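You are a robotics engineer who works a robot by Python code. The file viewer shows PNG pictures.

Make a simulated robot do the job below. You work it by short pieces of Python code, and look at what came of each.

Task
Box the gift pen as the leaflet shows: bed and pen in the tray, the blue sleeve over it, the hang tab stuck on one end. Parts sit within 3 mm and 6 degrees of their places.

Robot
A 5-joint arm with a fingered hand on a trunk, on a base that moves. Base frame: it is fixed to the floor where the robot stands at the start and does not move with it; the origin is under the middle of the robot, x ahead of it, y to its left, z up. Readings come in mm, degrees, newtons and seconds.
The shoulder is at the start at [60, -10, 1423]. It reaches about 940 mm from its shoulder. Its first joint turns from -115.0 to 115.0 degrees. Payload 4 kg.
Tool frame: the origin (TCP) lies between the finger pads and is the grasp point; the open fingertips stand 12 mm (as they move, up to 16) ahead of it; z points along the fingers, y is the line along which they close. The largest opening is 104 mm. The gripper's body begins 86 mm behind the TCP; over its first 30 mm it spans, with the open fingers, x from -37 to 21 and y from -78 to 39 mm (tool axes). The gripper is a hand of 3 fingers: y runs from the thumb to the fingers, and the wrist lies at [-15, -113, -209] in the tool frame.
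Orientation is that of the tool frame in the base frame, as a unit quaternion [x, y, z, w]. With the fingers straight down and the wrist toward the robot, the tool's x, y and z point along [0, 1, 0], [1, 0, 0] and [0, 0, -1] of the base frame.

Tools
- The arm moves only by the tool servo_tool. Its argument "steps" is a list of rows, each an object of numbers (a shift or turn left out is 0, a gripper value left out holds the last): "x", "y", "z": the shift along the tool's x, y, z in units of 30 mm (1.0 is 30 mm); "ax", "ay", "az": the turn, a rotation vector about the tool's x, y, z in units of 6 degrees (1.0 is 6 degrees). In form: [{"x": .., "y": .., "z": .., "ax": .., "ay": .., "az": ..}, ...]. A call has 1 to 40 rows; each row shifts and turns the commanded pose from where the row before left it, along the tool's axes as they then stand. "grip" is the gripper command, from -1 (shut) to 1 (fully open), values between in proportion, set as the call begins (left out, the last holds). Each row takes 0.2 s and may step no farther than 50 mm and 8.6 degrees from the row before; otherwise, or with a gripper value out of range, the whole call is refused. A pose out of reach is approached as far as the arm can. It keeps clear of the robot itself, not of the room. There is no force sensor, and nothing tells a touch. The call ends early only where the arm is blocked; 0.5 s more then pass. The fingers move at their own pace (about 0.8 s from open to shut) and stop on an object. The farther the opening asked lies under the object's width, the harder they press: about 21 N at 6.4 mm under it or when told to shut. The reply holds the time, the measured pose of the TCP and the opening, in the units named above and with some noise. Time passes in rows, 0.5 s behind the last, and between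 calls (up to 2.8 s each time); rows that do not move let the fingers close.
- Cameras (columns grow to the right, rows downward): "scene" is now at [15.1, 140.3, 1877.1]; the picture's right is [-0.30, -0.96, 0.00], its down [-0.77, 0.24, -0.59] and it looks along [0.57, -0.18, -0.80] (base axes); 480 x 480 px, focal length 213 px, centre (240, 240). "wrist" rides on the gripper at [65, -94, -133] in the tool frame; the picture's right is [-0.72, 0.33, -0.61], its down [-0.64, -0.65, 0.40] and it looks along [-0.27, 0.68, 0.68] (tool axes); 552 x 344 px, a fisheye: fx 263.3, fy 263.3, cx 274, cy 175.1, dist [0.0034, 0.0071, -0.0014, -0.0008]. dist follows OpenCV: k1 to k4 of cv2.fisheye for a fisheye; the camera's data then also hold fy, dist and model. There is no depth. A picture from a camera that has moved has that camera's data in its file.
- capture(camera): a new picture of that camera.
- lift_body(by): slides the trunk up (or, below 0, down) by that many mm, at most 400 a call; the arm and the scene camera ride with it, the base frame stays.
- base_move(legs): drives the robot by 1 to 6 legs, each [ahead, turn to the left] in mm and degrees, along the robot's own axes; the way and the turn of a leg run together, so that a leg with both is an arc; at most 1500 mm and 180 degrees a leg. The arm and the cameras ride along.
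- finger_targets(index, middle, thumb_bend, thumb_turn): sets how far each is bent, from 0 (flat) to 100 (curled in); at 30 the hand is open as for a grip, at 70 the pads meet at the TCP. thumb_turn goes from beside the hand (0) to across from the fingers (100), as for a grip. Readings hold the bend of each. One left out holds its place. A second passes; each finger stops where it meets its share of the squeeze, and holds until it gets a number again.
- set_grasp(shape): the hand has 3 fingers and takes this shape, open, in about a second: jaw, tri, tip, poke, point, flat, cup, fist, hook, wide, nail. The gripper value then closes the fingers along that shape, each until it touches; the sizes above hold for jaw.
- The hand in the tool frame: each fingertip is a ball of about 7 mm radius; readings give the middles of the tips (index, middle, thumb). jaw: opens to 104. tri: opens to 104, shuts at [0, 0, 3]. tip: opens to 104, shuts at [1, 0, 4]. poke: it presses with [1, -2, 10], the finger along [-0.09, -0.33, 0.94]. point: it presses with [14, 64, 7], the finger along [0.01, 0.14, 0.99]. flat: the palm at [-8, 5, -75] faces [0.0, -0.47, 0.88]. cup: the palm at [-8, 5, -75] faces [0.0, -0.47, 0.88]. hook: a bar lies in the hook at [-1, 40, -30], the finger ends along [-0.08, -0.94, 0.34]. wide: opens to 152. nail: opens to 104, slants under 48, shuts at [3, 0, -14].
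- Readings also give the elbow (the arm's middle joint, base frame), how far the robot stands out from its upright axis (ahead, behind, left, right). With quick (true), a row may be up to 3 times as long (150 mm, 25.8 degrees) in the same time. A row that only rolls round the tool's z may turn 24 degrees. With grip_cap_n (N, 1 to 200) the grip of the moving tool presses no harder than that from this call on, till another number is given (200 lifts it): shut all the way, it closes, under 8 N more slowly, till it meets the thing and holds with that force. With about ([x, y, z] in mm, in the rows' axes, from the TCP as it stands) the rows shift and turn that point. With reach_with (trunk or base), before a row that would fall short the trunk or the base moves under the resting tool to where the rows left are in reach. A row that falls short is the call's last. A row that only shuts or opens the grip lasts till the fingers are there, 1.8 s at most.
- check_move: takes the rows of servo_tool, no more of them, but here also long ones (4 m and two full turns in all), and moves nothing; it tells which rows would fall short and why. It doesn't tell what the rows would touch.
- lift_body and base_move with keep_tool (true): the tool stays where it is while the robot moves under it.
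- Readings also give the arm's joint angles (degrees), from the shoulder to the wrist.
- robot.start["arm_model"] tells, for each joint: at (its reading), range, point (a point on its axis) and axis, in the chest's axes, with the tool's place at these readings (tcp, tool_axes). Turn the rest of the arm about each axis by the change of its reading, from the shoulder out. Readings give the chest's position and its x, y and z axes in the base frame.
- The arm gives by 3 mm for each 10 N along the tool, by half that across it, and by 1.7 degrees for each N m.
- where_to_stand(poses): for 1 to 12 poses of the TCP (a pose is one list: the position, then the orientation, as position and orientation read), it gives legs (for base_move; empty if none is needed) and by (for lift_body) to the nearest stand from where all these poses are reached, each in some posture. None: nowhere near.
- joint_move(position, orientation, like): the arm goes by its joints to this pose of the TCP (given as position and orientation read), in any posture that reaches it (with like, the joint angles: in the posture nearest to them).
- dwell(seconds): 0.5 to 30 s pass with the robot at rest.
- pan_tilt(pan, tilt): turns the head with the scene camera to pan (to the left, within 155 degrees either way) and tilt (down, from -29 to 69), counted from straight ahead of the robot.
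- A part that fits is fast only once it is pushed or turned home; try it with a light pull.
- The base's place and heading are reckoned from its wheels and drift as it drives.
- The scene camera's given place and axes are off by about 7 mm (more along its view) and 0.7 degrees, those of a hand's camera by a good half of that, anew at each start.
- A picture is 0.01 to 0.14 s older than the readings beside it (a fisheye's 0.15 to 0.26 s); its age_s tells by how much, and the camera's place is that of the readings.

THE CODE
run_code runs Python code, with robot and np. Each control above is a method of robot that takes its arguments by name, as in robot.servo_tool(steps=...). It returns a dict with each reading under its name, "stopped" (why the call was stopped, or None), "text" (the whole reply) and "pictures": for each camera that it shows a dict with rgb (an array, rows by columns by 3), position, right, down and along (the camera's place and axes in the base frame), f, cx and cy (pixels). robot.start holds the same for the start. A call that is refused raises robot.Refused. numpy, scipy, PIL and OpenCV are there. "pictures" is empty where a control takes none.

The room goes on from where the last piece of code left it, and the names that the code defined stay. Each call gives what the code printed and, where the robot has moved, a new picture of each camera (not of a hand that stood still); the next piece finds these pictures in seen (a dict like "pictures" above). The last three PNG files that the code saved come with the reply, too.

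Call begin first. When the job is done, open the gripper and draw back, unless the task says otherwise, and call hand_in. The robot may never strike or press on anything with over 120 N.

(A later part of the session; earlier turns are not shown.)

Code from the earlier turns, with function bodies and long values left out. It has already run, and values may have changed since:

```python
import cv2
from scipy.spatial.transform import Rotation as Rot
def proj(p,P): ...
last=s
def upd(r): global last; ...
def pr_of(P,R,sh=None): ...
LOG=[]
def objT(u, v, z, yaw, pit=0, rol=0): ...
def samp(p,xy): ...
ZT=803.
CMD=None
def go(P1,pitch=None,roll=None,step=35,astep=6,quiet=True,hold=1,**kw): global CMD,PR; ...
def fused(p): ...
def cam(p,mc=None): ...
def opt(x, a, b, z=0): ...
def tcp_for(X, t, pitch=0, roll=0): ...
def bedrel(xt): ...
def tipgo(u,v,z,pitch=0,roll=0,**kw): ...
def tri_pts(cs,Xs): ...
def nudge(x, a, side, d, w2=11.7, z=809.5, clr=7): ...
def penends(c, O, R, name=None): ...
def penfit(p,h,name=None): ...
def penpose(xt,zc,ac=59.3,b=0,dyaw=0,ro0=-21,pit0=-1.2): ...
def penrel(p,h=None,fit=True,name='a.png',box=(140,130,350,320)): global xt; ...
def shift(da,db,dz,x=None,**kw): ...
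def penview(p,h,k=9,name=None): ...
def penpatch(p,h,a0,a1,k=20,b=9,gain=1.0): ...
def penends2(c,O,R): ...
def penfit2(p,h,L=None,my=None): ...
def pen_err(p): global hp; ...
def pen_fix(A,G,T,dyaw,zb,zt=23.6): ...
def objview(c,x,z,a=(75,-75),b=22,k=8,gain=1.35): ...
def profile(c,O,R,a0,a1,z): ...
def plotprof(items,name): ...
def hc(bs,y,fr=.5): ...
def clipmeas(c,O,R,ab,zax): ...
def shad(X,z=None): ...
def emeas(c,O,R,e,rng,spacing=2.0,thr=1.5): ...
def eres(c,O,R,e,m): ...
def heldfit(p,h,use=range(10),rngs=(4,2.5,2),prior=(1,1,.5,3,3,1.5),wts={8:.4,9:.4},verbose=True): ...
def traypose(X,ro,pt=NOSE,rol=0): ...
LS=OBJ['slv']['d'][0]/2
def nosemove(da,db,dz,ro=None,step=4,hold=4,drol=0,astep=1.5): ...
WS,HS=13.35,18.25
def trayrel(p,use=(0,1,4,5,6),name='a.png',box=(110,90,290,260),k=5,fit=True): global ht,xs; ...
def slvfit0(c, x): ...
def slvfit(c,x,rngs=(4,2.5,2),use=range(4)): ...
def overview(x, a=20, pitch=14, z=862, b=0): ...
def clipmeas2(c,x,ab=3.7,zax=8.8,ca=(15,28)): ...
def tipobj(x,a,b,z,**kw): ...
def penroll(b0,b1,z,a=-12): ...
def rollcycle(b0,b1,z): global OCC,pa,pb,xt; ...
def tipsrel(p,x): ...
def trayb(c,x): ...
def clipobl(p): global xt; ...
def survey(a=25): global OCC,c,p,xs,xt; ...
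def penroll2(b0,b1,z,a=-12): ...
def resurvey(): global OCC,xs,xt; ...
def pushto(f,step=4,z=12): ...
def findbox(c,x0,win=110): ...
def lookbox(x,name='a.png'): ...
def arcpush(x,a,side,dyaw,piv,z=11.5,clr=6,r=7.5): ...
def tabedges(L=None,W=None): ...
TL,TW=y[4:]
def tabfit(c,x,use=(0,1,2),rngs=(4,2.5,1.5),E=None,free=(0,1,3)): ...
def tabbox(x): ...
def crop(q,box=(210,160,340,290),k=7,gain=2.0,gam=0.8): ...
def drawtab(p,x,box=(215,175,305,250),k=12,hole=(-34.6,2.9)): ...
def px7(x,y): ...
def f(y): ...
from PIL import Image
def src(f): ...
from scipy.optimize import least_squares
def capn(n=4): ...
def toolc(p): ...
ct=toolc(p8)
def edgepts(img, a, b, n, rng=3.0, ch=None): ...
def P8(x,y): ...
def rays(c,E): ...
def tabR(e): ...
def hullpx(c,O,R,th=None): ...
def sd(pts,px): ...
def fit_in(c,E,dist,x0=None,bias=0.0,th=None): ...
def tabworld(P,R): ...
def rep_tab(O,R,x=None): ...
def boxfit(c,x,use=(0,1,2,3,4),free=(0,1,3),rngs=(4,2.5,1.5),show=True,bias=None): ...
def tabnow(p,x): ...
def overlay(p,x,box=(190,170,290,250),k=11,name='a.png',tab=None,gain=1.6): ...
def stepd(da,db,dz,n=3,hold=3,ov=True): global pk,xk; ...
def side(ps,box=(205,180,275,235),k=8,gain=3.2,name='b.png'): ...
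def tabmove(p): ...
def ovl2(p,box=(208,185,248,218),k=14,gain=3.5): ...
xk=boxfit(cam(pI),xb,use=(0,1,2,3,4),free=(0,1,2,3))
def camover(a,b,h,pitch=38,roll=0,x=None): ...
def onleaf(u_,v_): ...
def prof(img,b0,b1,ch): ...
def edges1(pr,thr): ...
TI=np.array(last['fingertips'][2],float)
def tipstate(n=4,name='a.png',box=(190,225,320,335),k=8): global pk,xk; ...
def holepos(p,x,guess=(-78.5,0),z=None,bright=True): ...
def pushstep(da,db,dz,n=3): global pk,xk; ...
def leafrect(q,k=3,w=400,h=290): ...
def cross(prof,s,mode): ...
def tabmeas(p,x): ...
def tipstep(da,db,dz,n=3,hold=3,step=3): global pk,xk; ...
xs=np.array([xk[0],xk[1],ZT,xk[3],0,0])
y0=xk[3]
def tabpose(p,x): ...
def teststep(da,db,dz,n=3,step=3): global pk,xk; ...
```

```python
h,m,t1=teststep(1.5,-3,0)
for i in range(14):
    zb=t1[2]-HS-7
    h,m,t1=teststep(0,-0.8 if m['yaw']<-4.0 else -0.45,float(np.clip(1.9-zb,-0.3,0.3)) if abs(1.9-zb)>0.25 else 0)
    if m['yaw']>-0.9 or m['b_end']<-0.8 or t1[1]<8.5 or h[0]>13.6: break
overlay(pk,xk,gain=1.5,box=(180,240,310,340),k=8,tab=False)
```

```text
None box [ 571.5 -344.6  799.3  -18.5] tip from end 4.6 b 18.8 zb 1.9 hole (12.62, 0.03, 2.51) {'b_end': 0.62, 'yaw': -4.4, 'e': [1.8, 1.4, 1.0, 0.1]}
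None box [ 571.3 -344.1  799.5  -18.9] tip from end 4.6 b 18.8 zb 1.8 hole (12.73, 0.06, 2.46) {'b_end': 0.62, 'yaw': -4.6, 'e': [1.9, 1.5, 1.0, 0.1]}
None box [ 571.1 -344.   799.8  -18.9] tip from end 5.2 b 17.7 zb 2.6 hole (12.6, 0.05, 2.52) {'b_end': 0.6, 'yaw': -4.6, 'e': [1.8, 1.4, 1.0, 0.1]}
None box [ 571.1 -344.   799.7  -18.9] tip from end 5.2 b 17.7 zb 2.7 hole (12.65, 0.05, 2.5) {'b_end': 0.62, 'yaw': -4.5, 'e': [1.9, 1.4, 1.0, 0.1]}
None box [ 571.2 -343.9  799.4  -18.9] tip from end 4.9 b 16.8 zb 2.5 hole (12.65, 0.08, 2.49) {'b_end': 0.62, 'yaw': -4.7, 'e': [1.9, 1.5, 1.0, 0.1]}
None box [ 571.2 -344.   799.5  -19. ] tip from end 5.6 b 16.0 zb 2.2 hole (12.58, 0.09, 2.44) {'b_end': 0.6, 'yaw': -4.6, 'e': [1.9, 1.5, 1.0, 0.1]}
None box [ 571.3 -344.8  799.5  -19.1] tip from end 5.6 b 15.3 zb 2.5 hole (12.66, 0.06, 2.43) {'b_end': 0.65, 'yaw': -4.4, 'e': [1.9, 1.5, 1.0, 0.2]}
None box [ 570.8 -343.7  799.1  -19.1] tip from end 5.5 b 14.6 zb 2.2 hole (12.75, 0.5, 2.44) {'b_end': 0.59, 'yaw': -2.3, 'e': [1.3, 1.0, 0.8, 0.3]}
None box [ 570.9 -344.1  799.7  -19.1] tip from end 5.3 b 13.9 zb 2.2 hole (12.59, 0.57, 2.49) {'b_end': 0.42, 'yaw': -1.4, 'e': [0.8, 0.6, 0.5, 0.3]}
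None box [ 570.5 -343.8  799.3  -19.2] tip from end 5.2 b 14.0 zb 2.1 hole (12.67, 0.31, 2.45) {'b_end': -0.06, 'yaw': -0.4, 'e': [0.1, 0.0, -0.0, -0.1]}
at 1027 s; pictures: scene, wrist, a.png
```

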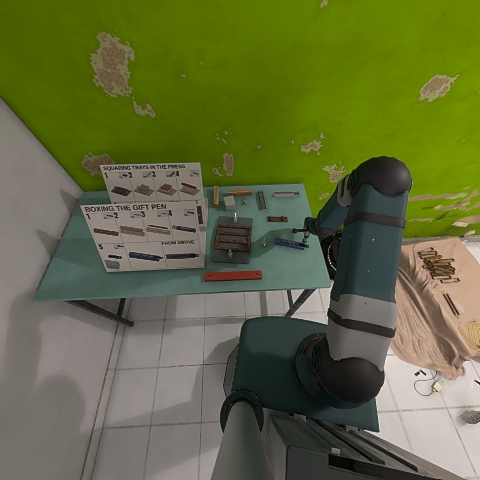

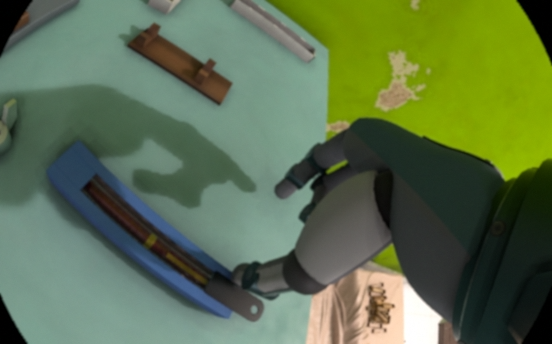

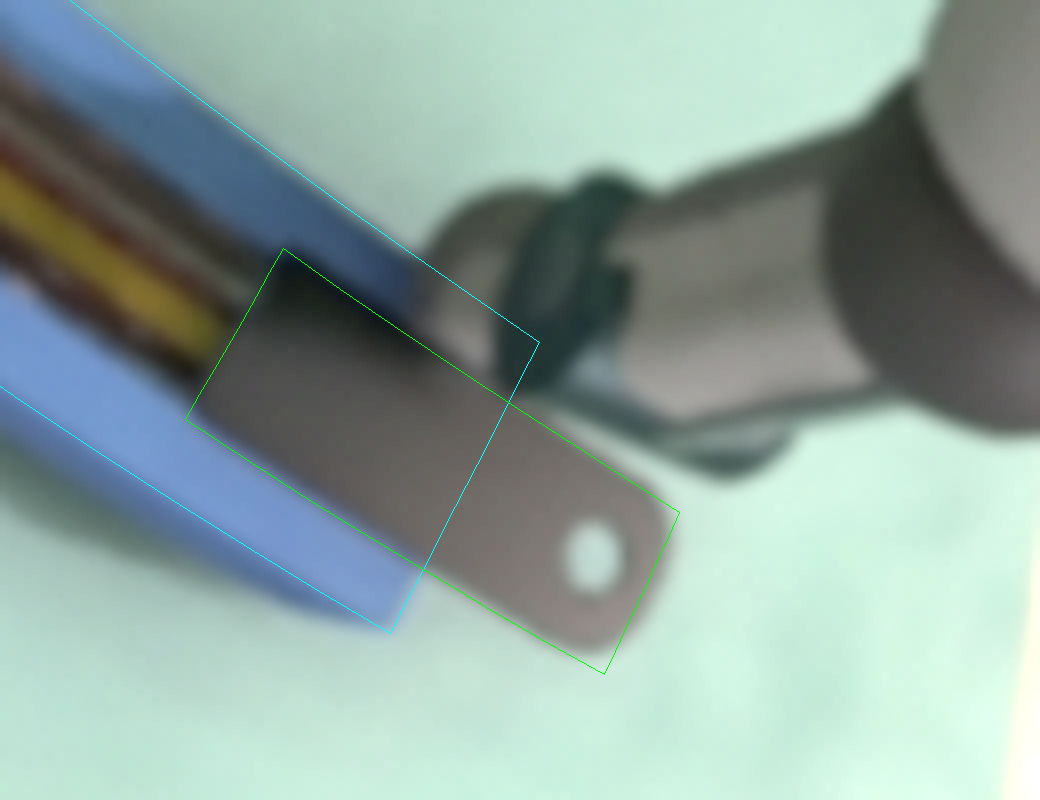

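```python
r=shift(0,1.5,1.5,x=xs,step=1.5,hold=0); r=shift(0,0,6,x=xs,step=5,hold=0)
xs=np.array([xk[0],xk[1],ZT,xk[3],0,0])
r=shift(28,-15.3,0,x=xs,step=8,hold=0)
h,m,t1=teststep(-2,0,-5)
h,m,t1=teststep(-1,-t1[1]+0.2,float(np.clip(1.4-(t1[2]-HS-7),-3.5,0)))
overlay(pk,xk,gain=1.5,box=(190,225,320,335),k=8,tab=False)
```

```text
None box [ 570.7 -344.3  799.1  -19.1] tip from end 28.5 b -0.1 zb 2.5 hole (12.66, 0.18, 2.35) {'b_end': -0.46, 'yaw': -0.3, 'e': [-0.4, -0.4, -0.4, -0.5]}
None box [ 570.2 -344.6  799.5  -19.1] tip from end 27.6 b 0.2 zb 1.4 hole (12.65, 0.1, 2.31) {'b_end': -0.44, 'yaw': -0.2, 'e': [-0.4, -0.4, -0.4, -0.5]}
at 1032 s; pictures: scene, wrist, a.png
```

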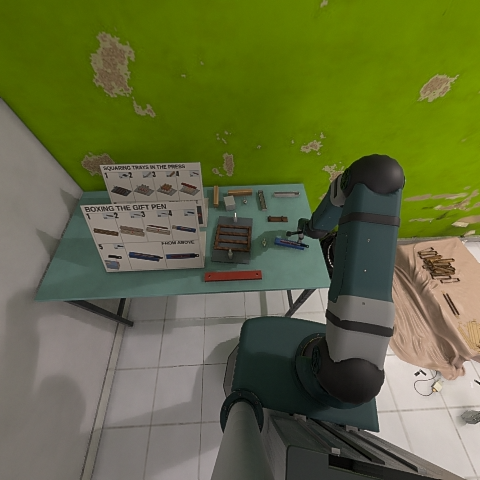

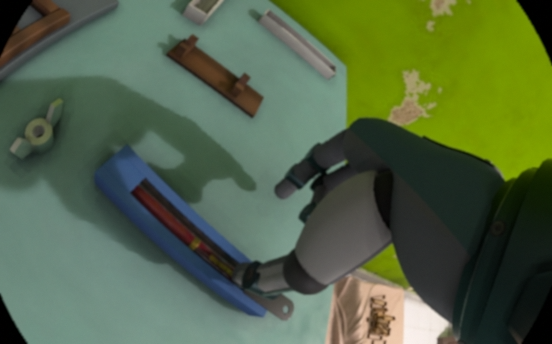

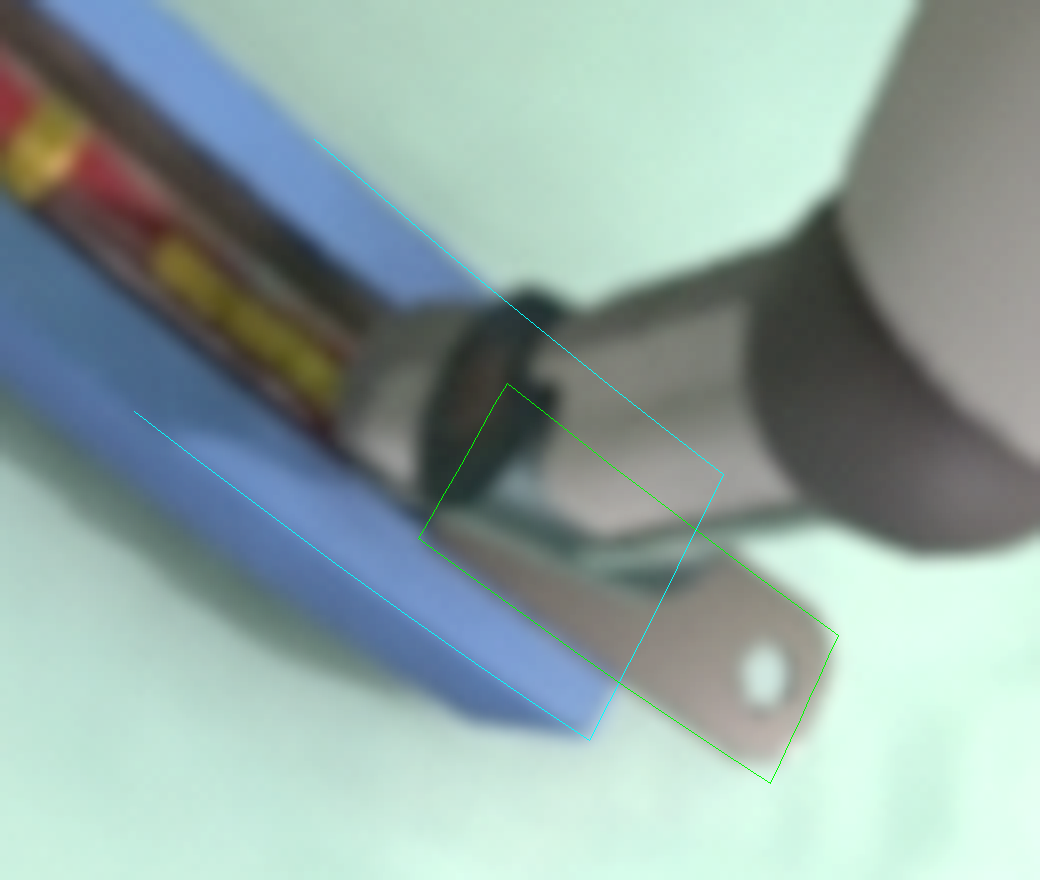

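```python
for i in range(8):
    zb=t1[2]-HS-7
    h,m,t1=teststep(-0.45,0,float(np.clip(1.1-zb,-0.25,0.25)) if abs(1.1-zb)>0.35 else 0)
    if h[0]>13.05 or abs(h[1])>1.2 or t1[0]+LS<24.3: break
```

```text
None box [ 571.  -343.9  799.6  -19. ] tip from end 27.8 b 0.3 zb 2.4 hole (12.64, 0.01, 2.35) {'b_end': -0.46, 'yaw': -0.2, 'e': [-0.4, -0.4, -0.5, -0.4]}
None box [ 571.  -343.6  799.5  -19.1] tip from end 27.2 b 0.4 zb 1.7 hole (12.67, 0.12, 2.31) {'b_end': -0.46, 'yaw': -0.2, 'e': [-0.4, -0.5, -0.4, -0.5]}
None box [ 571.  -343.6  799.5  -19.1] tip from end 27.2 b 0.4 zb 1.7 hole (12.63, 0.08, 2.35) {'b_end': -0.47, 'yaw': -0.3, 'e': [-0.4, -0.4, -0.4, -0.5]}
None box [ 570.8 -344.8  799.4  -19.1] tip from end 26.3 b 0.7 zb 1.6 hole (12.6, 0.1, 2.34) {'b_end': -0.46, 'yaw': -0.3, 'e': [-0.4, -0.4, -0.5, -0.5]}
None box [ 571.3 -344.5  799.8  -19.1] tip from end 26.3 b 0.7 zb 0.3 hole (12.62, 0.17, 2.32) {'b_end': -0.46, 'yaw': -0.4, 'e': [-0.4, -0.4, -0.4, -0.5]}
None box [ 571.2 -344.5  799.8  -19.1] tip from end 26.3 b 0.7 zb 0.4 hole (12.64, 0.12, 2.38) {'b_end': -0.46, 'yaw': -0.4, 'e': [-0.3, -0.4, -0.5, -0.5]}
None box [ 569.9 -345.4  799.3  -19. ] tip from end 26.3 b 1.0 zb 1.4 hole (12.75, 0.09, 2.26) {'b_end': -0.42, 'yaw': -0.2, 'e': [-0.3, -0.4, -0.4, -0.4]}
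None box [ 569.9 -345.4  799.3  -19. ] tip from end 26.3 b 0.9 zb 1.4 hole (12.63, 0.17, 2.3) {'b_end': -0.38, 'yaw': -0.3, 'e': [-0.3, -0.3, -0.4, -0.4]}
at 1039 s; pictures: scene, wrist
```

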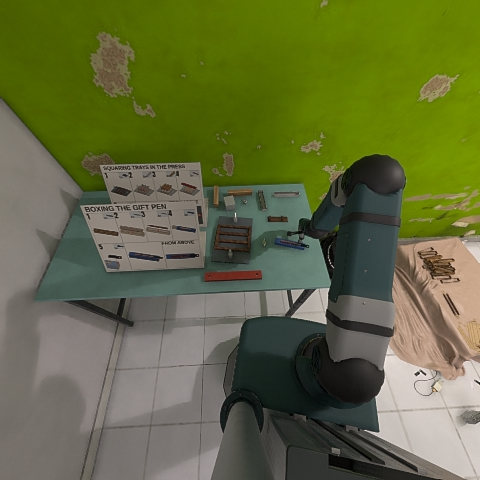

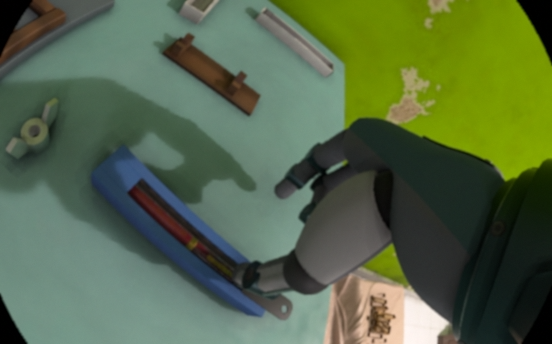

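```python
r=shift(2.5,0,1,x=xs,step=1.5,hold=0); r=shift(0,0,8,x=xs,step=4,hold=0)
r=shift(0,0,35,x=xs,step=12,hold=1,grip_cap_n=200)
xs=np.array([xk[0],xk[1],ZT,xk[3],0,0])
r=upd(robot.set_grasp(shape='poke')); TP_=np.array(r['fingertips'][0]); print(r['bend'],r['fingertips'])
r=go(tcp_for(opt(xs,-LS+11.5,0,HS+30),TP_,0,0),0,0,step=14,astep=4,hold=0)
r=go(tcp_for(opt(xs,-LS+11.5,0,HS+9+6),TP_,0,0),0,0,step=6,hold=4)
def pokestep(da,db,dz,n=3,step=2,hold=3):
    global pk,xk
    r=shift(da,db,dz,x=xs,step=step,hold=hold)
    pk=capn(n); c_=cam(pk); xk=boxfit(c_,xk,use=(0,1,4,5),free=(0,1,3),show=False,rngs=(4,2,1.5))
    Pf,Rf=fused(pk); Ob,Rb=objT(*xk); F_=np.array(last['fingertips'][0]); t1=Rb.T@(Pf+Rf@F_-Ob)*[1,-1,1]
    cz=(CMD[0]+CMD[1]@TP_)[2]-ZT-HS
    print(r['stopped'],'box',xk[:4].round(1),'tip from end',round(t1[0]+LS,1),'b',round(t1[1],1),'centre z',round((Pf+Rf@TP_)[2]-ZT-HS,2),'cmd',round(cz,2),F_)
    return t1
t1=pokestep(0,0,0)
overlay(pk,xk,gain=1.5,box=(200,170,320,280),k=8,tab=False)
```

```text
[69.0, 91.0, 100.0, 93.0] [[1.8, 4.6, 4.4], [-8.9, -3.2, -44.4], [10.8, 1.7, -37.8]]
None box [ 570.6 -345.1  799.3  -19. ] tip from end 13.1 b -3.7 centre z 14.3 cmd 15.0 [ 2.3 -0.1  3.7]
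at 1047 s; pictures: scene, wrist, a.png
```

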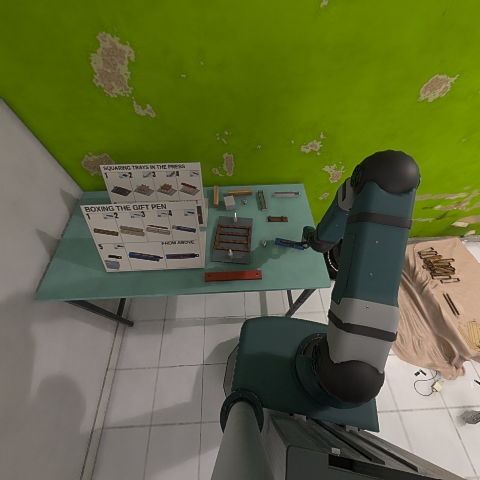

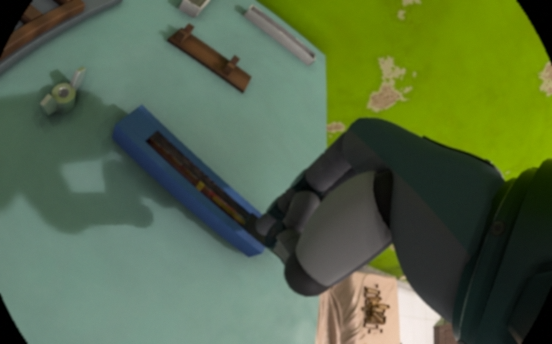

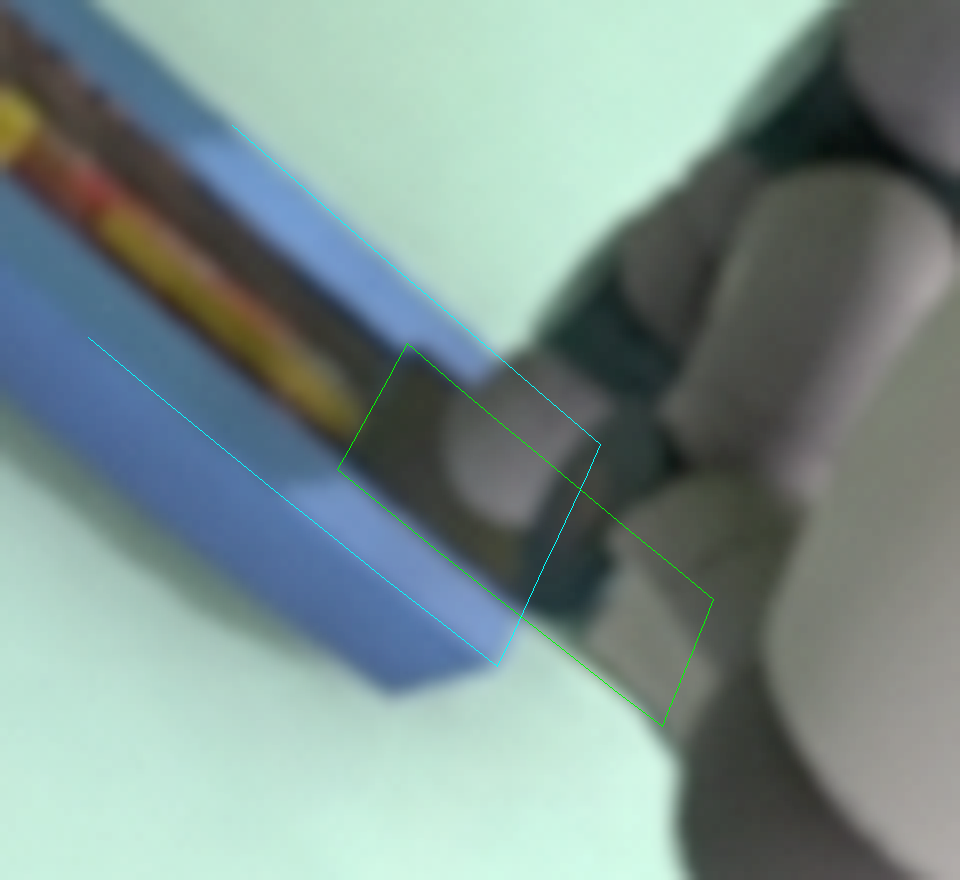

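```python
TP_=np.array([2.3,-0.1,3.7])
t1=pokestep(-2,3.7,-1.5)
t1=pokestep(float(np.clip(11.3-(t1[0]+LS),-1,1)),float(np.clip(-t1[1],-1,1)),-2)
ims=[]
for dz in (-2,-2,-2,-2,-2):
    t1=pokestep(0,0,dz,step=1); ims.append(pk)
r=upd(robot.dwell(seconds=5)); print(r['bend'],r['fingertips'])
side(ims[:1]+ims[2:],box=(220,195,300,265),k=7,gain=1.8,name='b.png')
```

```text
None box [ 570.8 -345.5  799.3  -18.9] tip from end 11.9 b -0.3 centre z 13.52 cmd 14.2 [ 2.3 -0.1  3.7]
None box [ 570.9 -345.4  799.3  -18.9] tip from end 11.0 b 0.0 centre z 11.06 cmd 12.2 [ 2.3 -0.1  3.7]
None box [ 570.  -345.4  799.3  -18.9] tip from end 11.1 b -0.6 centre z 8.42 cmd 10.2 [ 2.3 -0.1  3.7]
None box [ 570.3 -344.6  799.3  -18.9] tip from end 11.9 b -1.7 centre z 6.97 cmd 8.2 [ 3. -2.  2.]
None box [ 570.4 -344.7  799.3  -18.9] tip from end 11.3 b -1.1 centre z 7.07 cmd 6.2 [ 1.9 -1.2  2. ]
!! off by [1.8  2.85 3.01]
None box [ 570.4 -345.2  799.3  -18.8] tip from end 11.5 b -1.4 centre z 7.03 cmd 4.2 [ 1.9 -1.2  2. ]
!! off by [1.63 2.95 5.21]
None box [ 570.  -345.2  799.3  -18.8] tip from end 12.0 b -0.6 centre z 7.31 cmd 2.2 [ 2.4 -0.1  3.3]
[70.0, 93.0, 100.0, 100.0] [[1.9, 0.4, 2.5], [-8.4, -2.8, -47.3], [6.1, -4.4, -41.7]]
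at 1061 s; pictures: scene, wrist, b.png
```

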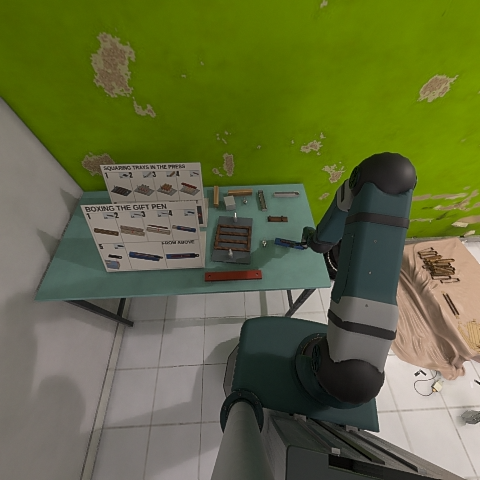

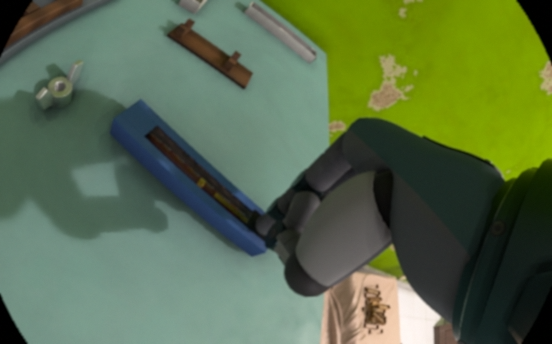

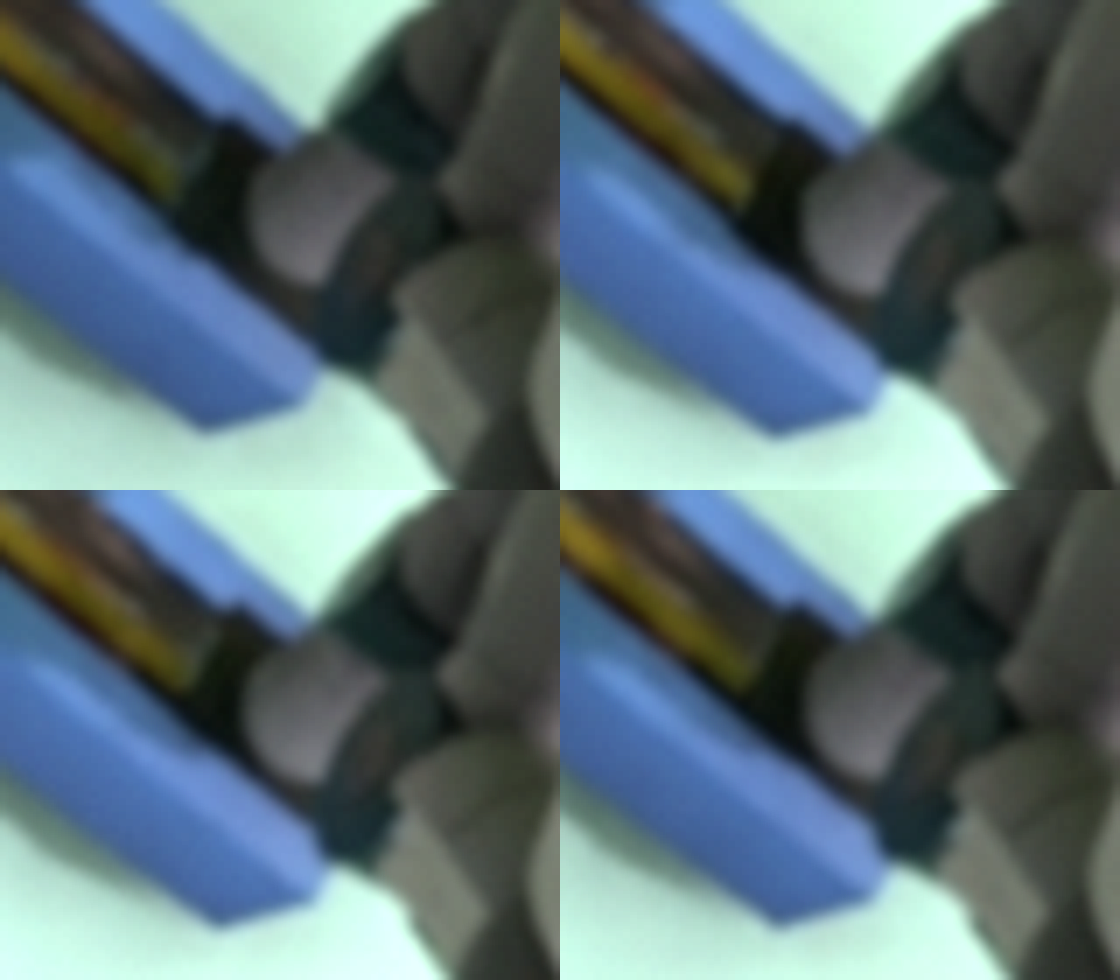

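```python
t1=pokestep(0,0,-2.3,step=1)
r=upd(robot.dwell(seconds=4))
r=shift(0,0,8,x=xs,step=2,hold=0); r=shift(0,0,30,x=xs,step=10,hold=0)
r=upd(robot.set_grasp(shape='tip')); r=go(CMD[0],PR[0],PR[1],hold=5,grip=0.15,grip_cap_n=20); print(r['fingertips'])
TI=np.array(r['fingertips'][2],float)
xs=np.array([xk[0],xk[1],ZT,xk[3],0,0])
r=go(tcp_for(opt(xs,-LS-13,22,HS+35),TI,3,0),3,0,step=14,astep=4,hold=0)
r=go(tcp_for(opt(xs,-LS-13,22,HS+14),TI,3,0),3,0,step=8,hold=1)
pushstep.h=12.7
h,m,t1=teststep(0,0,-4,n=5)
overlay(pk,xk,gain=1.5,box=(170,235,300,335),k=8,tab=False)
```

```text
!! off by [1.09 2.81 8.21]
None box [ 571.3 -344.9  799.3  -18.7] tip from end 11.5 b -1.3 centre z 7.87 cmd -0.1 [1.9 0.4 2.5]
[[0.5, 37.1, 4.2], [-8.4, -2.8, -47.3], [-0.1, -37.3, 2.3]]
None box [ 571.4 -345.8  798.7  -18.5] tip from end -10.6 b 22.0 zb 2.1 hole (13.15, 3.83, 2.58) {'b_end': 3.51, 'yaw': 0.1, 'e': [3.5, 3.5, 3.5, 3.5]}
at 1075 s; pictures: scene, wrist, a.png
```

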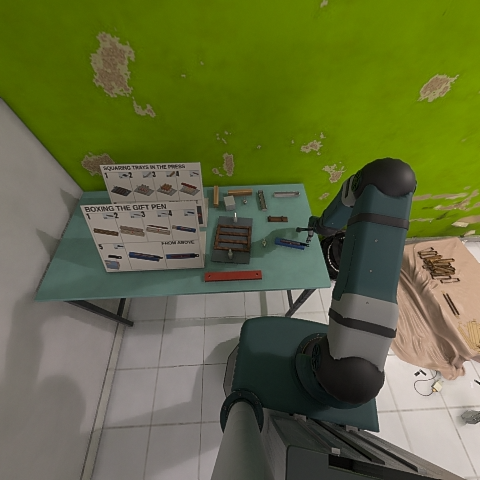

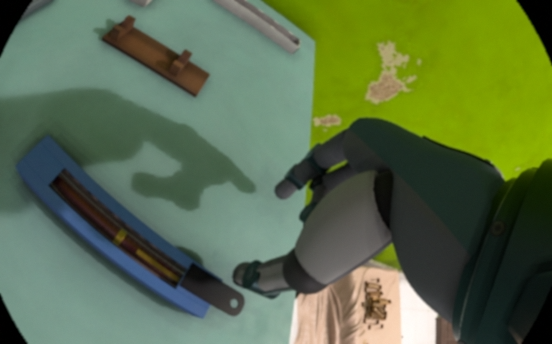

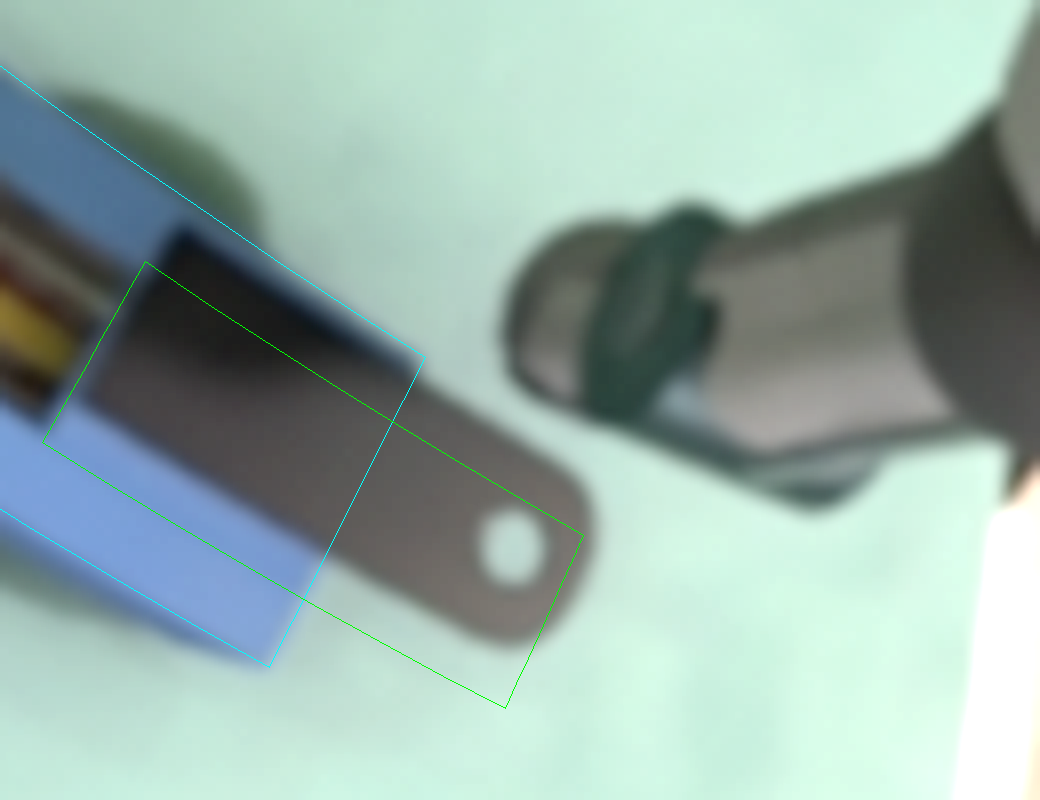

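```python
sel=[];tt=set()
for q in LOG:
    if 'reading' in q and 740<q['reading']['t']<872:
        key=(q['reading']['t'])
        if key not in tt: tt.add(key); sel.append(q)
print([(q['reading']['t'],q['reading']['shape'],q['reading']['finger_gap']) for q in sel])
use_=[q for q in sel if q['reading']['t']>=845][:12]
tiles=[]
for q in use_:
    v_=np.ascontiguousarray(crop(q,box=(205,165,305,250),k=4,gain=2.0)); cv2.putText(v_,str(q['reading']['t']),(5,20),0,0.6,(255,0,0),2); tiles.append(v_)
while len(tiles)%3: tiles.append(tiles[0]*0)
Image.fromarray(np.vstack([np.hstack(tiles[i:i+3]) for i in range(0,len(tiles),3)])).save('a.png')
```

```text
[(741.2, 'poke', 0.1), (744.0, 'poke', 0.1), (746.1, 'poke', 0.1), (750.1, 'poke', 0.1), (751.7, 'poke', 0.1), (752.9, 'poke', 0.1), (759.1, 'nail', 27.5), (761.5, 'nail', 14.9), (765.6, 'tip', 14.2), (769.9, 'jaw', 49.2), (785.0, 'poke', 0.2), (795.9, 'poke', 0.2), (806.8, 'poke', 0.2), (818.5, 'poke', 0.2), (827.0, 'poke', 0.2), (838.3, 'poke', 0.2), (845.3, 'nail', 23.9), (846.8, 'nail', 23.9), (848.4, 'nail', 24.7), (849.9, 'nail', 11.5), (851.4, 'nail', 0.2), (855.5, 'nail', 24.6), (862.0, 'tip', 21.6), (863.7, 'tip', 21.6), (865.0, 'tip', 21.6), (866.8, 'tip', 13.8), (867.7, 'tip', 13.8), (869.4, 'tip', 0.0), (870.9, 'tip', 0.0)]
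at 1075 s; pictures: a.png
```

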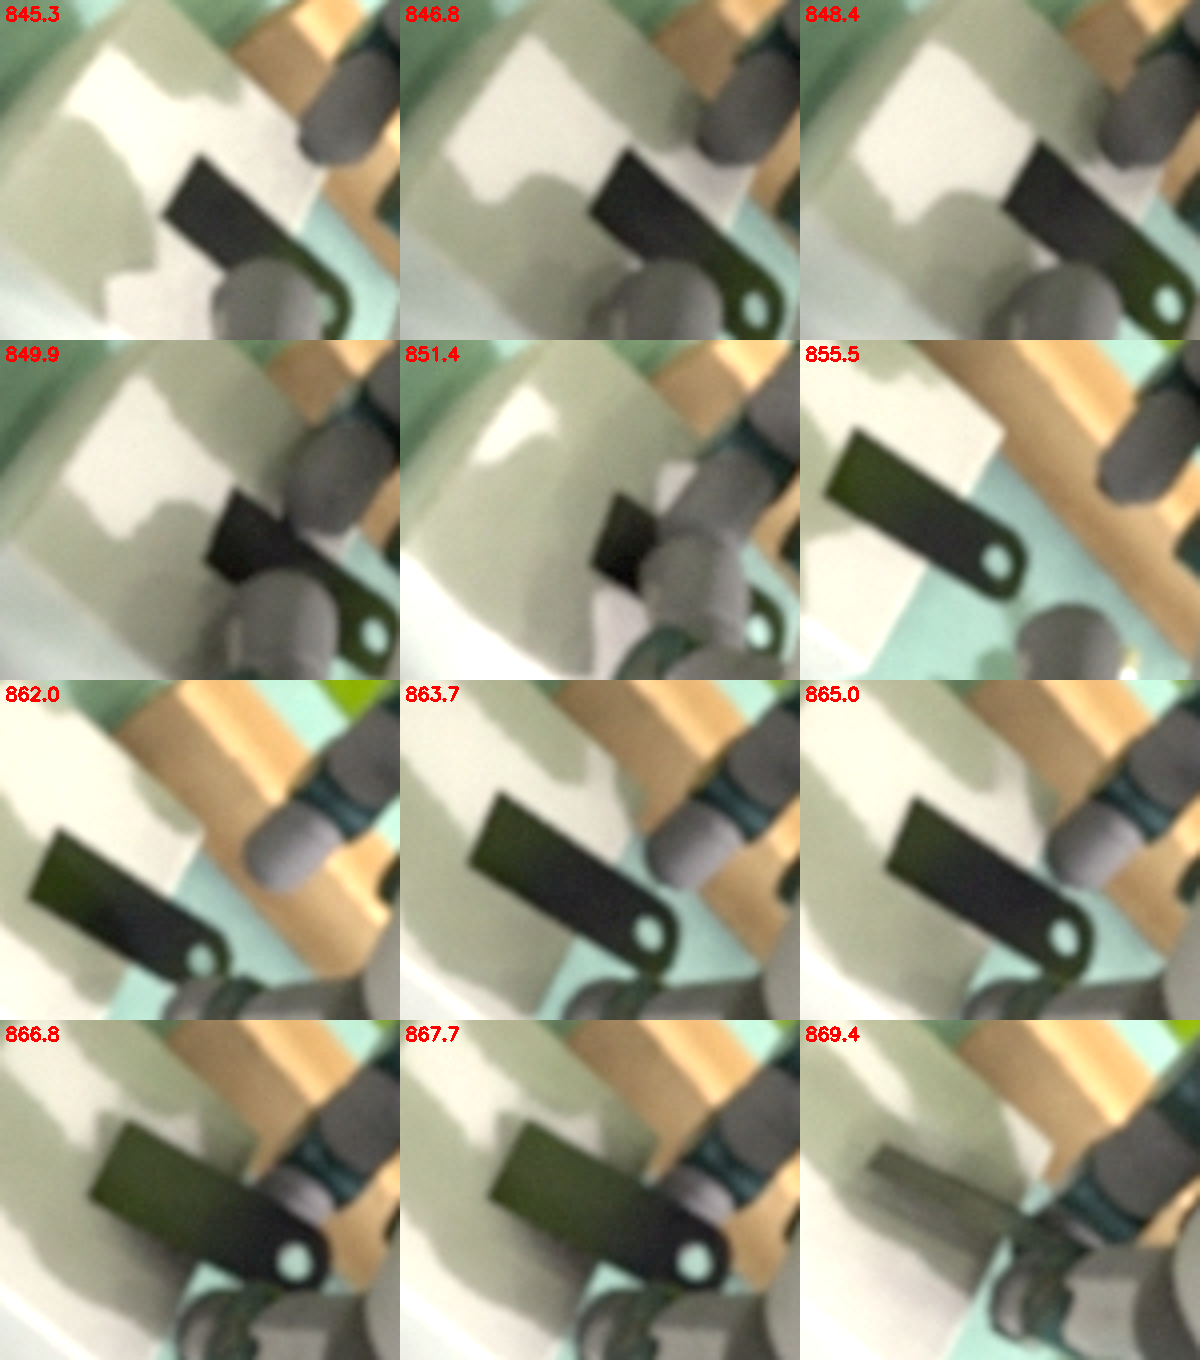

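```python
def avgpic(t):
    ps=[q for q in LOG if 'reading' in q and abs(q['reading']['t']-t)<0.05]; p=dict(ps[-1]); p['rgbf']=np.mean([q['rgb'].astype(float) for q in ps],0); p['rgb']=p['rgbf'].round().astype(np.uint8); return p,len(ps)
def px4(x,y,col,row): return np.array([205+(x-400*col)/4-0.5,165+(y-340*row)/4-0.5])
def fitflat(t,cF,cN,hole,col,row):
    p,n=avgpic(t); im_=p['rgbf']; F_=px4(*cF,col,row); N_=px4(*cN,col,row); H_=px4(*hole,col,row)
    ax=H_-(F_+N_)/2
    eF=edgepts(im_,F_+0.08*ax,F_+0.5*ax,12,rng=2.5); eN=edgepts(im_,N_+0.08*ax,N_+0.55*ax,12,rng=2.5); eI=edgepts(im_,F_+0.15*(N_-F_),F_+0.85*(N_-F_),10,rng=2.5)
    g=im_[...,1]; yy,xx=np.mgrid[:g.shape[0],:g.shape[1]]; m=np.hypot(xx-H_[0],yy-H_[1])<6.5; w=np.clip(g-(np.percentile(g[m],15)+0.25*(g[m].max()-np.percentile(g[m],15))),0,None)*m
    Hc=np.array([(w*xx).sum(),(w*yy).sum()])/w.sum()
    def res(x):
        O_=x[:3]; R_=Rot.from_euler('ZYX',x[3:6],degrees=True).as_matrix()   # tool frame, z along the fingers
        def dl(E_,A_,B_):
            a,b=proj(ct,O_+R_@A_),proj(ct,O_+R_@B_); d=(b-a)/np.linalg.norm(b-a); return (E_-a)@[-d[1],d[0]]
        return np.r_[dl(eF,[0,TW/2,0],[-20,TW/2,0]),dl(eN,[0,-TW/2,0],[-20,-TW/2,0]),dl(eI,[0,TW/2,0],[0,-TW/2,0]),3*(proj(ct,O_+R_@[-34.6,0,0])-Hc)]
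    s=least_squares(res,[35,0,0,0,0,0]); print(t,n,s.x.round(1),round(np.std(s.fun),3),'(last angle <0: far edge higher)', 'tool pitch',np.round(pr_of(*fused(p)),1))
fitflat(862.0,(60,828),(27,893),(200,960),0,2)
fitflat(863.7,(500,792),(469,861),(649,934),1,2)
fitflat(865.0,(915,797),(886,868),(1064,938),2,2)
fitflat(866.8,(127,1120),(88,1195),(295,1262),0,3)
fitflat(867.7,(527,1120),(488,1195),(695,1262),1,3)
ps=[q for q in LOG if 'reading' in q and abs(q['reading']['t']-869.4)<0.05]
tiles=[np.ascontiguousarray(crop(q,box=(210,180,290,245),k=7,gain=1.8)) for q in [avgpic(867.7)[0],ps[0],avgpic(869.4)[0],avgpic(870.9)[0]]]
Image.fromarray(np.vstack([np.hstack(tiles[:2]),np.hstack(tiles[2:])])).save('a.png')
```

```text
862.0 1 [35.1 -6.1 18.1 -6.5 -0.2  2.4] 0.044 (last angle <0: far edge higher) tool pitch [-2.   0.1]
863.7 1 [35.9 -5.   3.7 -6.9 -0.   1.7] 0.039 (last angle <0: far edge higher) tool pitch [-2.  0.]
865.0 1 [33.7 -5.2  1.7 -7.3  0.6  1.9] 0.051 (last angle <0: far edge higher) tool pitch [-2.1  0.2]
866.8 2 [ 34.4  -3.9  -0.6  -3.8 -12.4 -11.6] 0.119 (last angle <0: far edge higher) tool pitch [-2.1  0.2]
867.7 1 [ 34.4  -3.9  -0.5  -3.7 -12.4 -11.4] 0.167 (last angle <0: far edge higher) tool pitch [-2.1  0.2]
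at 1075 s; pictures: a.png
```

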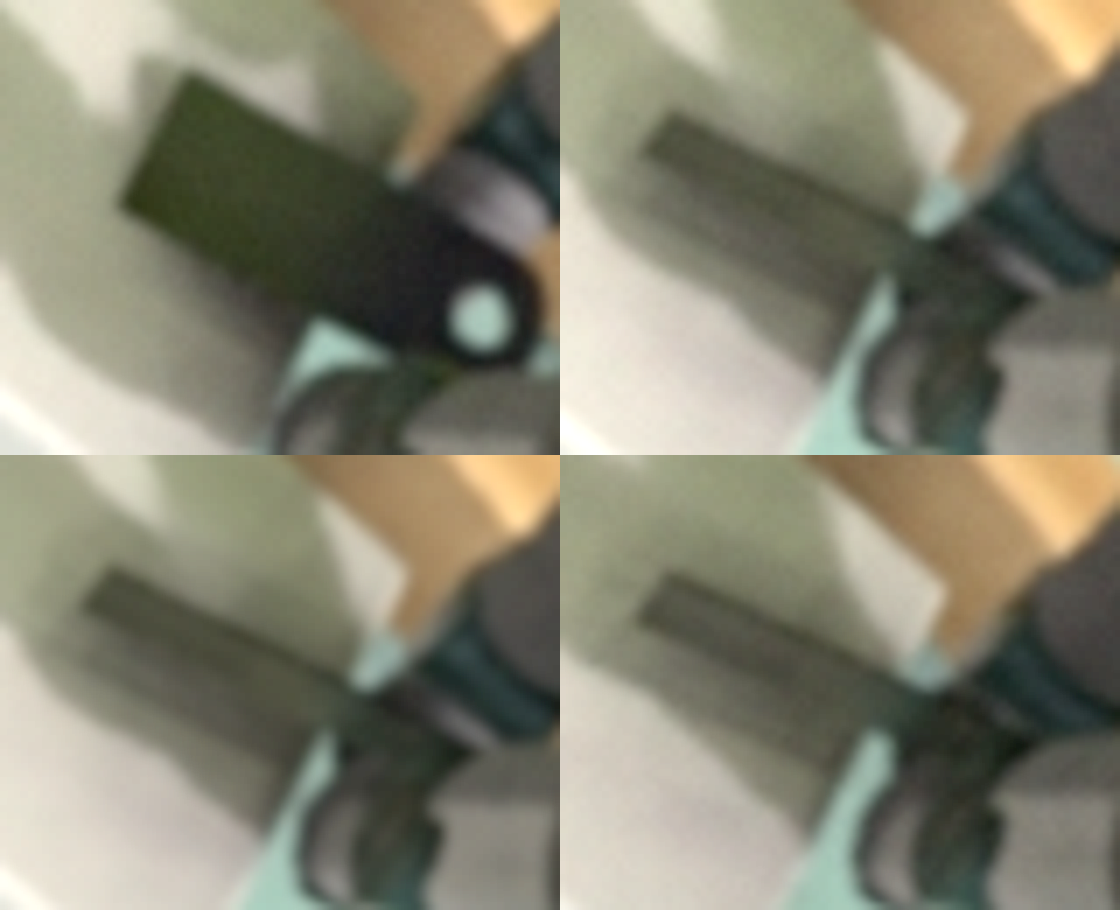

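```python
xs=np.array([xk[0],xk[1],ZT,xk[3],0,0]); pushstep.h=13.1
h,m,t1=teststep(13,0,1.5)
h,m,t1=teststep(float(np.clip(2.0-(t1[0]+LS),-2,2)),-2.5,float(np.clip(2.5-(t1[2]-HS-7),-1.5,1)))
def rimpush(n=12):
    global h,m,t1
    for i in range(n):
        zb=t1[2]-HS-7
        want=float(np.clip(1.5-0.9*m['yaw'],-1.0,6)); da=float(np.clip(want-(t1[0]+LS),-0.7,0.7))
        gap=t1[1]-(m['b_end']+7.65+5.9)
        db=-float(np.clip(0.5*(gap+m['b_end'])+0.1,0.35,0.8))
        h,m,t1=teststep(da if abs(da)>0.4 else 0,db,float(np.clip(2.3-zb,-0.3,0.3)) if abs(2.3-zb)>0.25 else 0)
        if m['b_end']<0.25 or abs(m['yaw'])>5 or h[0]>13.9 or t1[1]<m['b_end']+11.5: break
rimpush()
overlay(pk,xk,gain=1.5,box=(180,240,310,340),k=8,tab=False)
```

```text
None box [ 571.4 -345.7  798.8  -18.6] tip from end 1.1 b 22.3 zb 2.9 hole (13.09, 3.73, 2.43) {'b_end': 3.44, 'yaw': 0.1, 'e': [3.4, 3.4, 3.4, 3.5]}
None box [ 571.8 -345.3  799.2  -18.6] tip from end 2.0 b 19.8 zb 2.7 hole (13.14, 3.9, 2.42) {'b_end': 3.51, 'yaw': -0.0, 'e': [3.5, 3.5, 3.5, 3.5]}
None box [ 571.8 -345.3  799.2  -18.6] tip from end 2.0 b 19.7 zb 2.7 hole (13.11, 3.87, 2.44) {'b_end': 3.5, 'yaw': 0.1, 'e': [3.5, 3.5, 3.5, 3.5]}
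None box [ 571.6 -345.4  799.9  -19.1] tip from end 1.8 b 19.1 zb 1.6 hole (13.04, 3.98, 2.5) {'b_end': 3.57, 'yaw': 0.1, 'e': [3.5, 3.6, 3.6, 3.6]}
None box [ 570.9 -345.3  799.6  -19.4] tip from end 1.6 b 18.8 zb 2.4 hole (13.11, 4.08, 2.48) {'b_end': 3.6, 'yaw': -0.0, 'e': [3.6, 3.6, 3.6, 3.6]}
None box [ 570.8 -345.3  799.6  -19.5] tip from end 1.7 b 18.9 zb 2.4 hole (13.1, 4.05, 2.5) {'b_end': 3.63, 'yaw': 0.0, 'e': [3.6, 3.6, 3.7, 3.6]}
None box [ 570.2 -345.3  799.4  -19.9] tip from end 1.6 b 18.9 zb 2.3 hole (13.02, 4.06, 2.48) {'b_end': 3.64, 'yaw': 0.0, 'e': [3.6, 3.6, 3.6, 3.6]}
None box [ 569.3 -344.8  799.3  -20.3] tip from end 1.6 b 18.9 zb 2.2 hole (13.09, 4.15, 2.46) {'b_end': 3.71, 'yaw': 0.2, 'e': [3.7, 3.7, 3.7, 3.7]}
None box [ 569.3 -344.9  799.2  -20.3] tip from end 1.6 b 19.0 zb 2.2 hole (13.09, 4.14, 2.44) {'b_end': 3.73, 'yaw': 0.2, 'e': [3.7, 3.7, 3.7, 3.8]}
None box [ 569.1 -344.5  799.8  -20.8] tip from end 2.4 b 19.1 zb 2.1 hole (13.03, 4.29, 2.49) {'b_end': 3.78, 'yaw': 0.2, 'e': [3.7, 3.8, 3.8, 3.8]}
None box [ 568.7 -344.8  799.7  -21.1] tip from end 1.5 b 19.1 zb 2.0 hole (13.09, 4.24, 2.41) {'b_end': 3.79, 'yaw': 0.1, 'e': [3.8, 3.8, 3.8, 3.8]}
None box [ 568.6 -344.5  800.   -21.3] tip from end 2.3 b 18.4 zb 2.8 hole (13.08, 4.28, 2.44) {'b_end': 3.82, 'yaw': 0.1, 'e': [3.8, 3.8, 3.8, 3.8]}
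None box [ 568.5 -344.9  799.6  -21.4] tip from end 1.0 b 17.8 zb 2.8 hole (13.04, 4.29, 2.52) {'b_end': 3.76, 'yaw': 0.2, 'e': [3.7, 3.7, 3.8, 3.8]}
None box [ 567.9 -344.4  799.2  -21.4] tip from end 0.9 b 17.0 zb 2.8 hole (13.15, 3.6, 2.45) {'b_end': 3.03, 'yaw': 0.7, 'e': [2.8, 2.9, 2.9, 3.1]}
at 1089 s; pictures: scene, wrist, a.png
```

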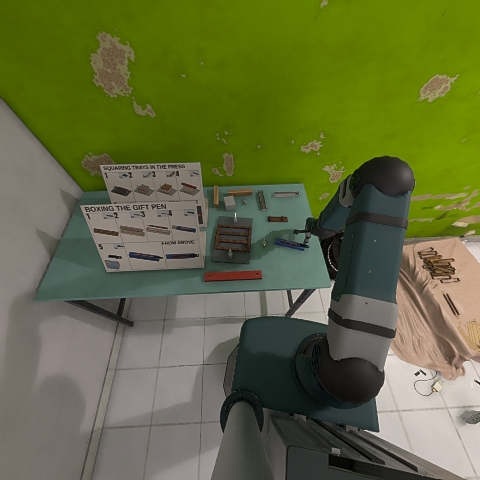

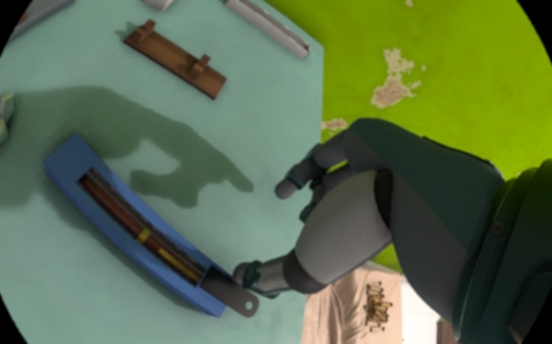

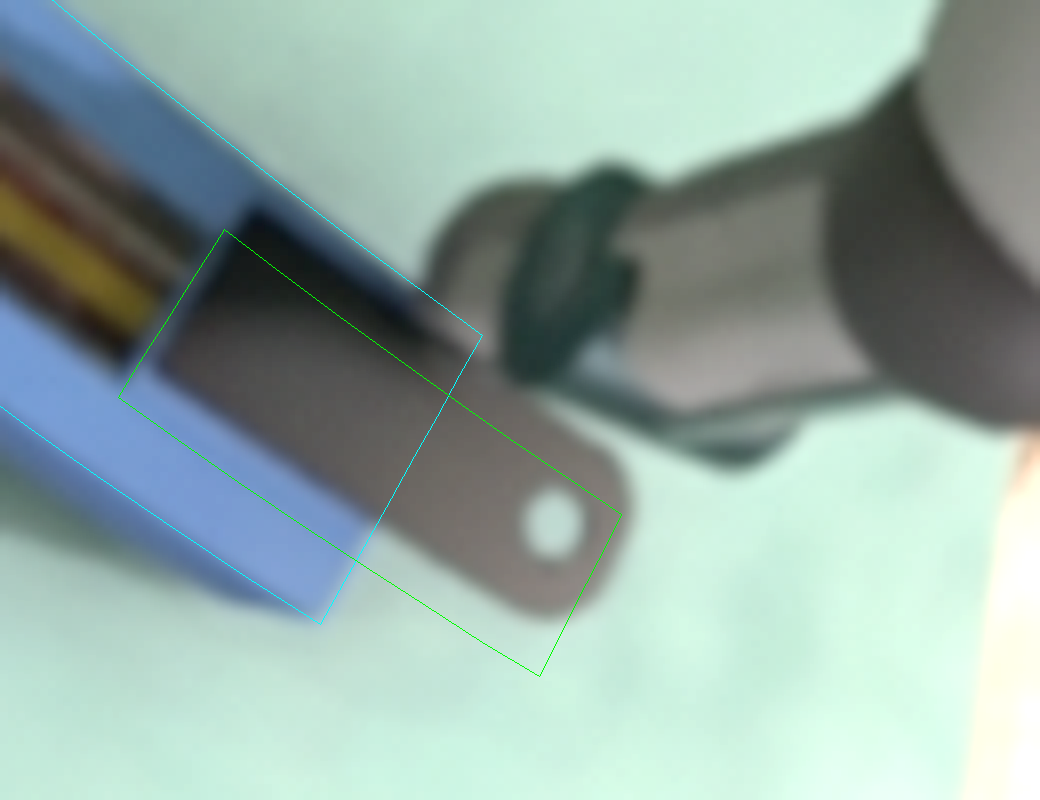

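```python
xs=np.array([xk[0],xk[1],ZT,xk[3],0,0])
def rimpush(n=12):
    global h,m,t1
    for i in range(n):
        zb=t1[2]-HS-7
        want=float(np.clip(1.0-0.9*m['yaw'],-1.0,6)); da=float(np.clip(want-(t1[0]+LS),-0.6,0.6))
        db=-float(np.clip(0.5*m['b_end'],0.35,0.7))
        h,m,t1=teststep(da if abs(da)>0.5 else 0,db,-0.2 if zb>2.9 else 0)
        if m['b_end']<0.35 or abs(m['yaw'])>5 or h[0]>13.9 or t1[1]<m['b_end']+11.0: break
rimpush()
overlay(pk,xk,gain=1.5,box=(180,240,310,340),k=8,tab=False)
```

```text
None box [ 568.2 -344.9  799.5  -21.4] tip from end -0.2 b 16.3 zb 2.8 hole (13.31, 3.07, 2.49) {'b_end': 2.43, 'yaw': 1.1, 'e': [2.1, 2.2, 2.3, 2.6]}
None box [ 568.6 -344.5  799.6  -21.5] tip from end -0.4 b 15.4 zb 2.8 hole (13.34, 2.26, 2.45) {'b_end': 1.54, 'yaw': 1.8, 'e': [1.1, 1.2, 1.4, 1.7]}
None box [ 568.7 -344.8  799.4  -21.5] tip from end 0.4 b 14.5 zb 2.8 hole (13.32, 1.4, 2.53) {'b_end': 0.38, 'yaw': 2.7, 'e': [-0.3, -0.1, 0.1, 0.7]}
None box [ 567.8 -344.6  799.5  -21.5] tip from end -0.1 b 14.0 zb 2.7 hole (13.39, 1.14, 2.53) {'b_end': 0.11, 'yaw': 3.0, 'e': [-0.7, -0.4, -0.2, 0.5]}
at 1092 s; pictures: scene, wrist, a.png
```

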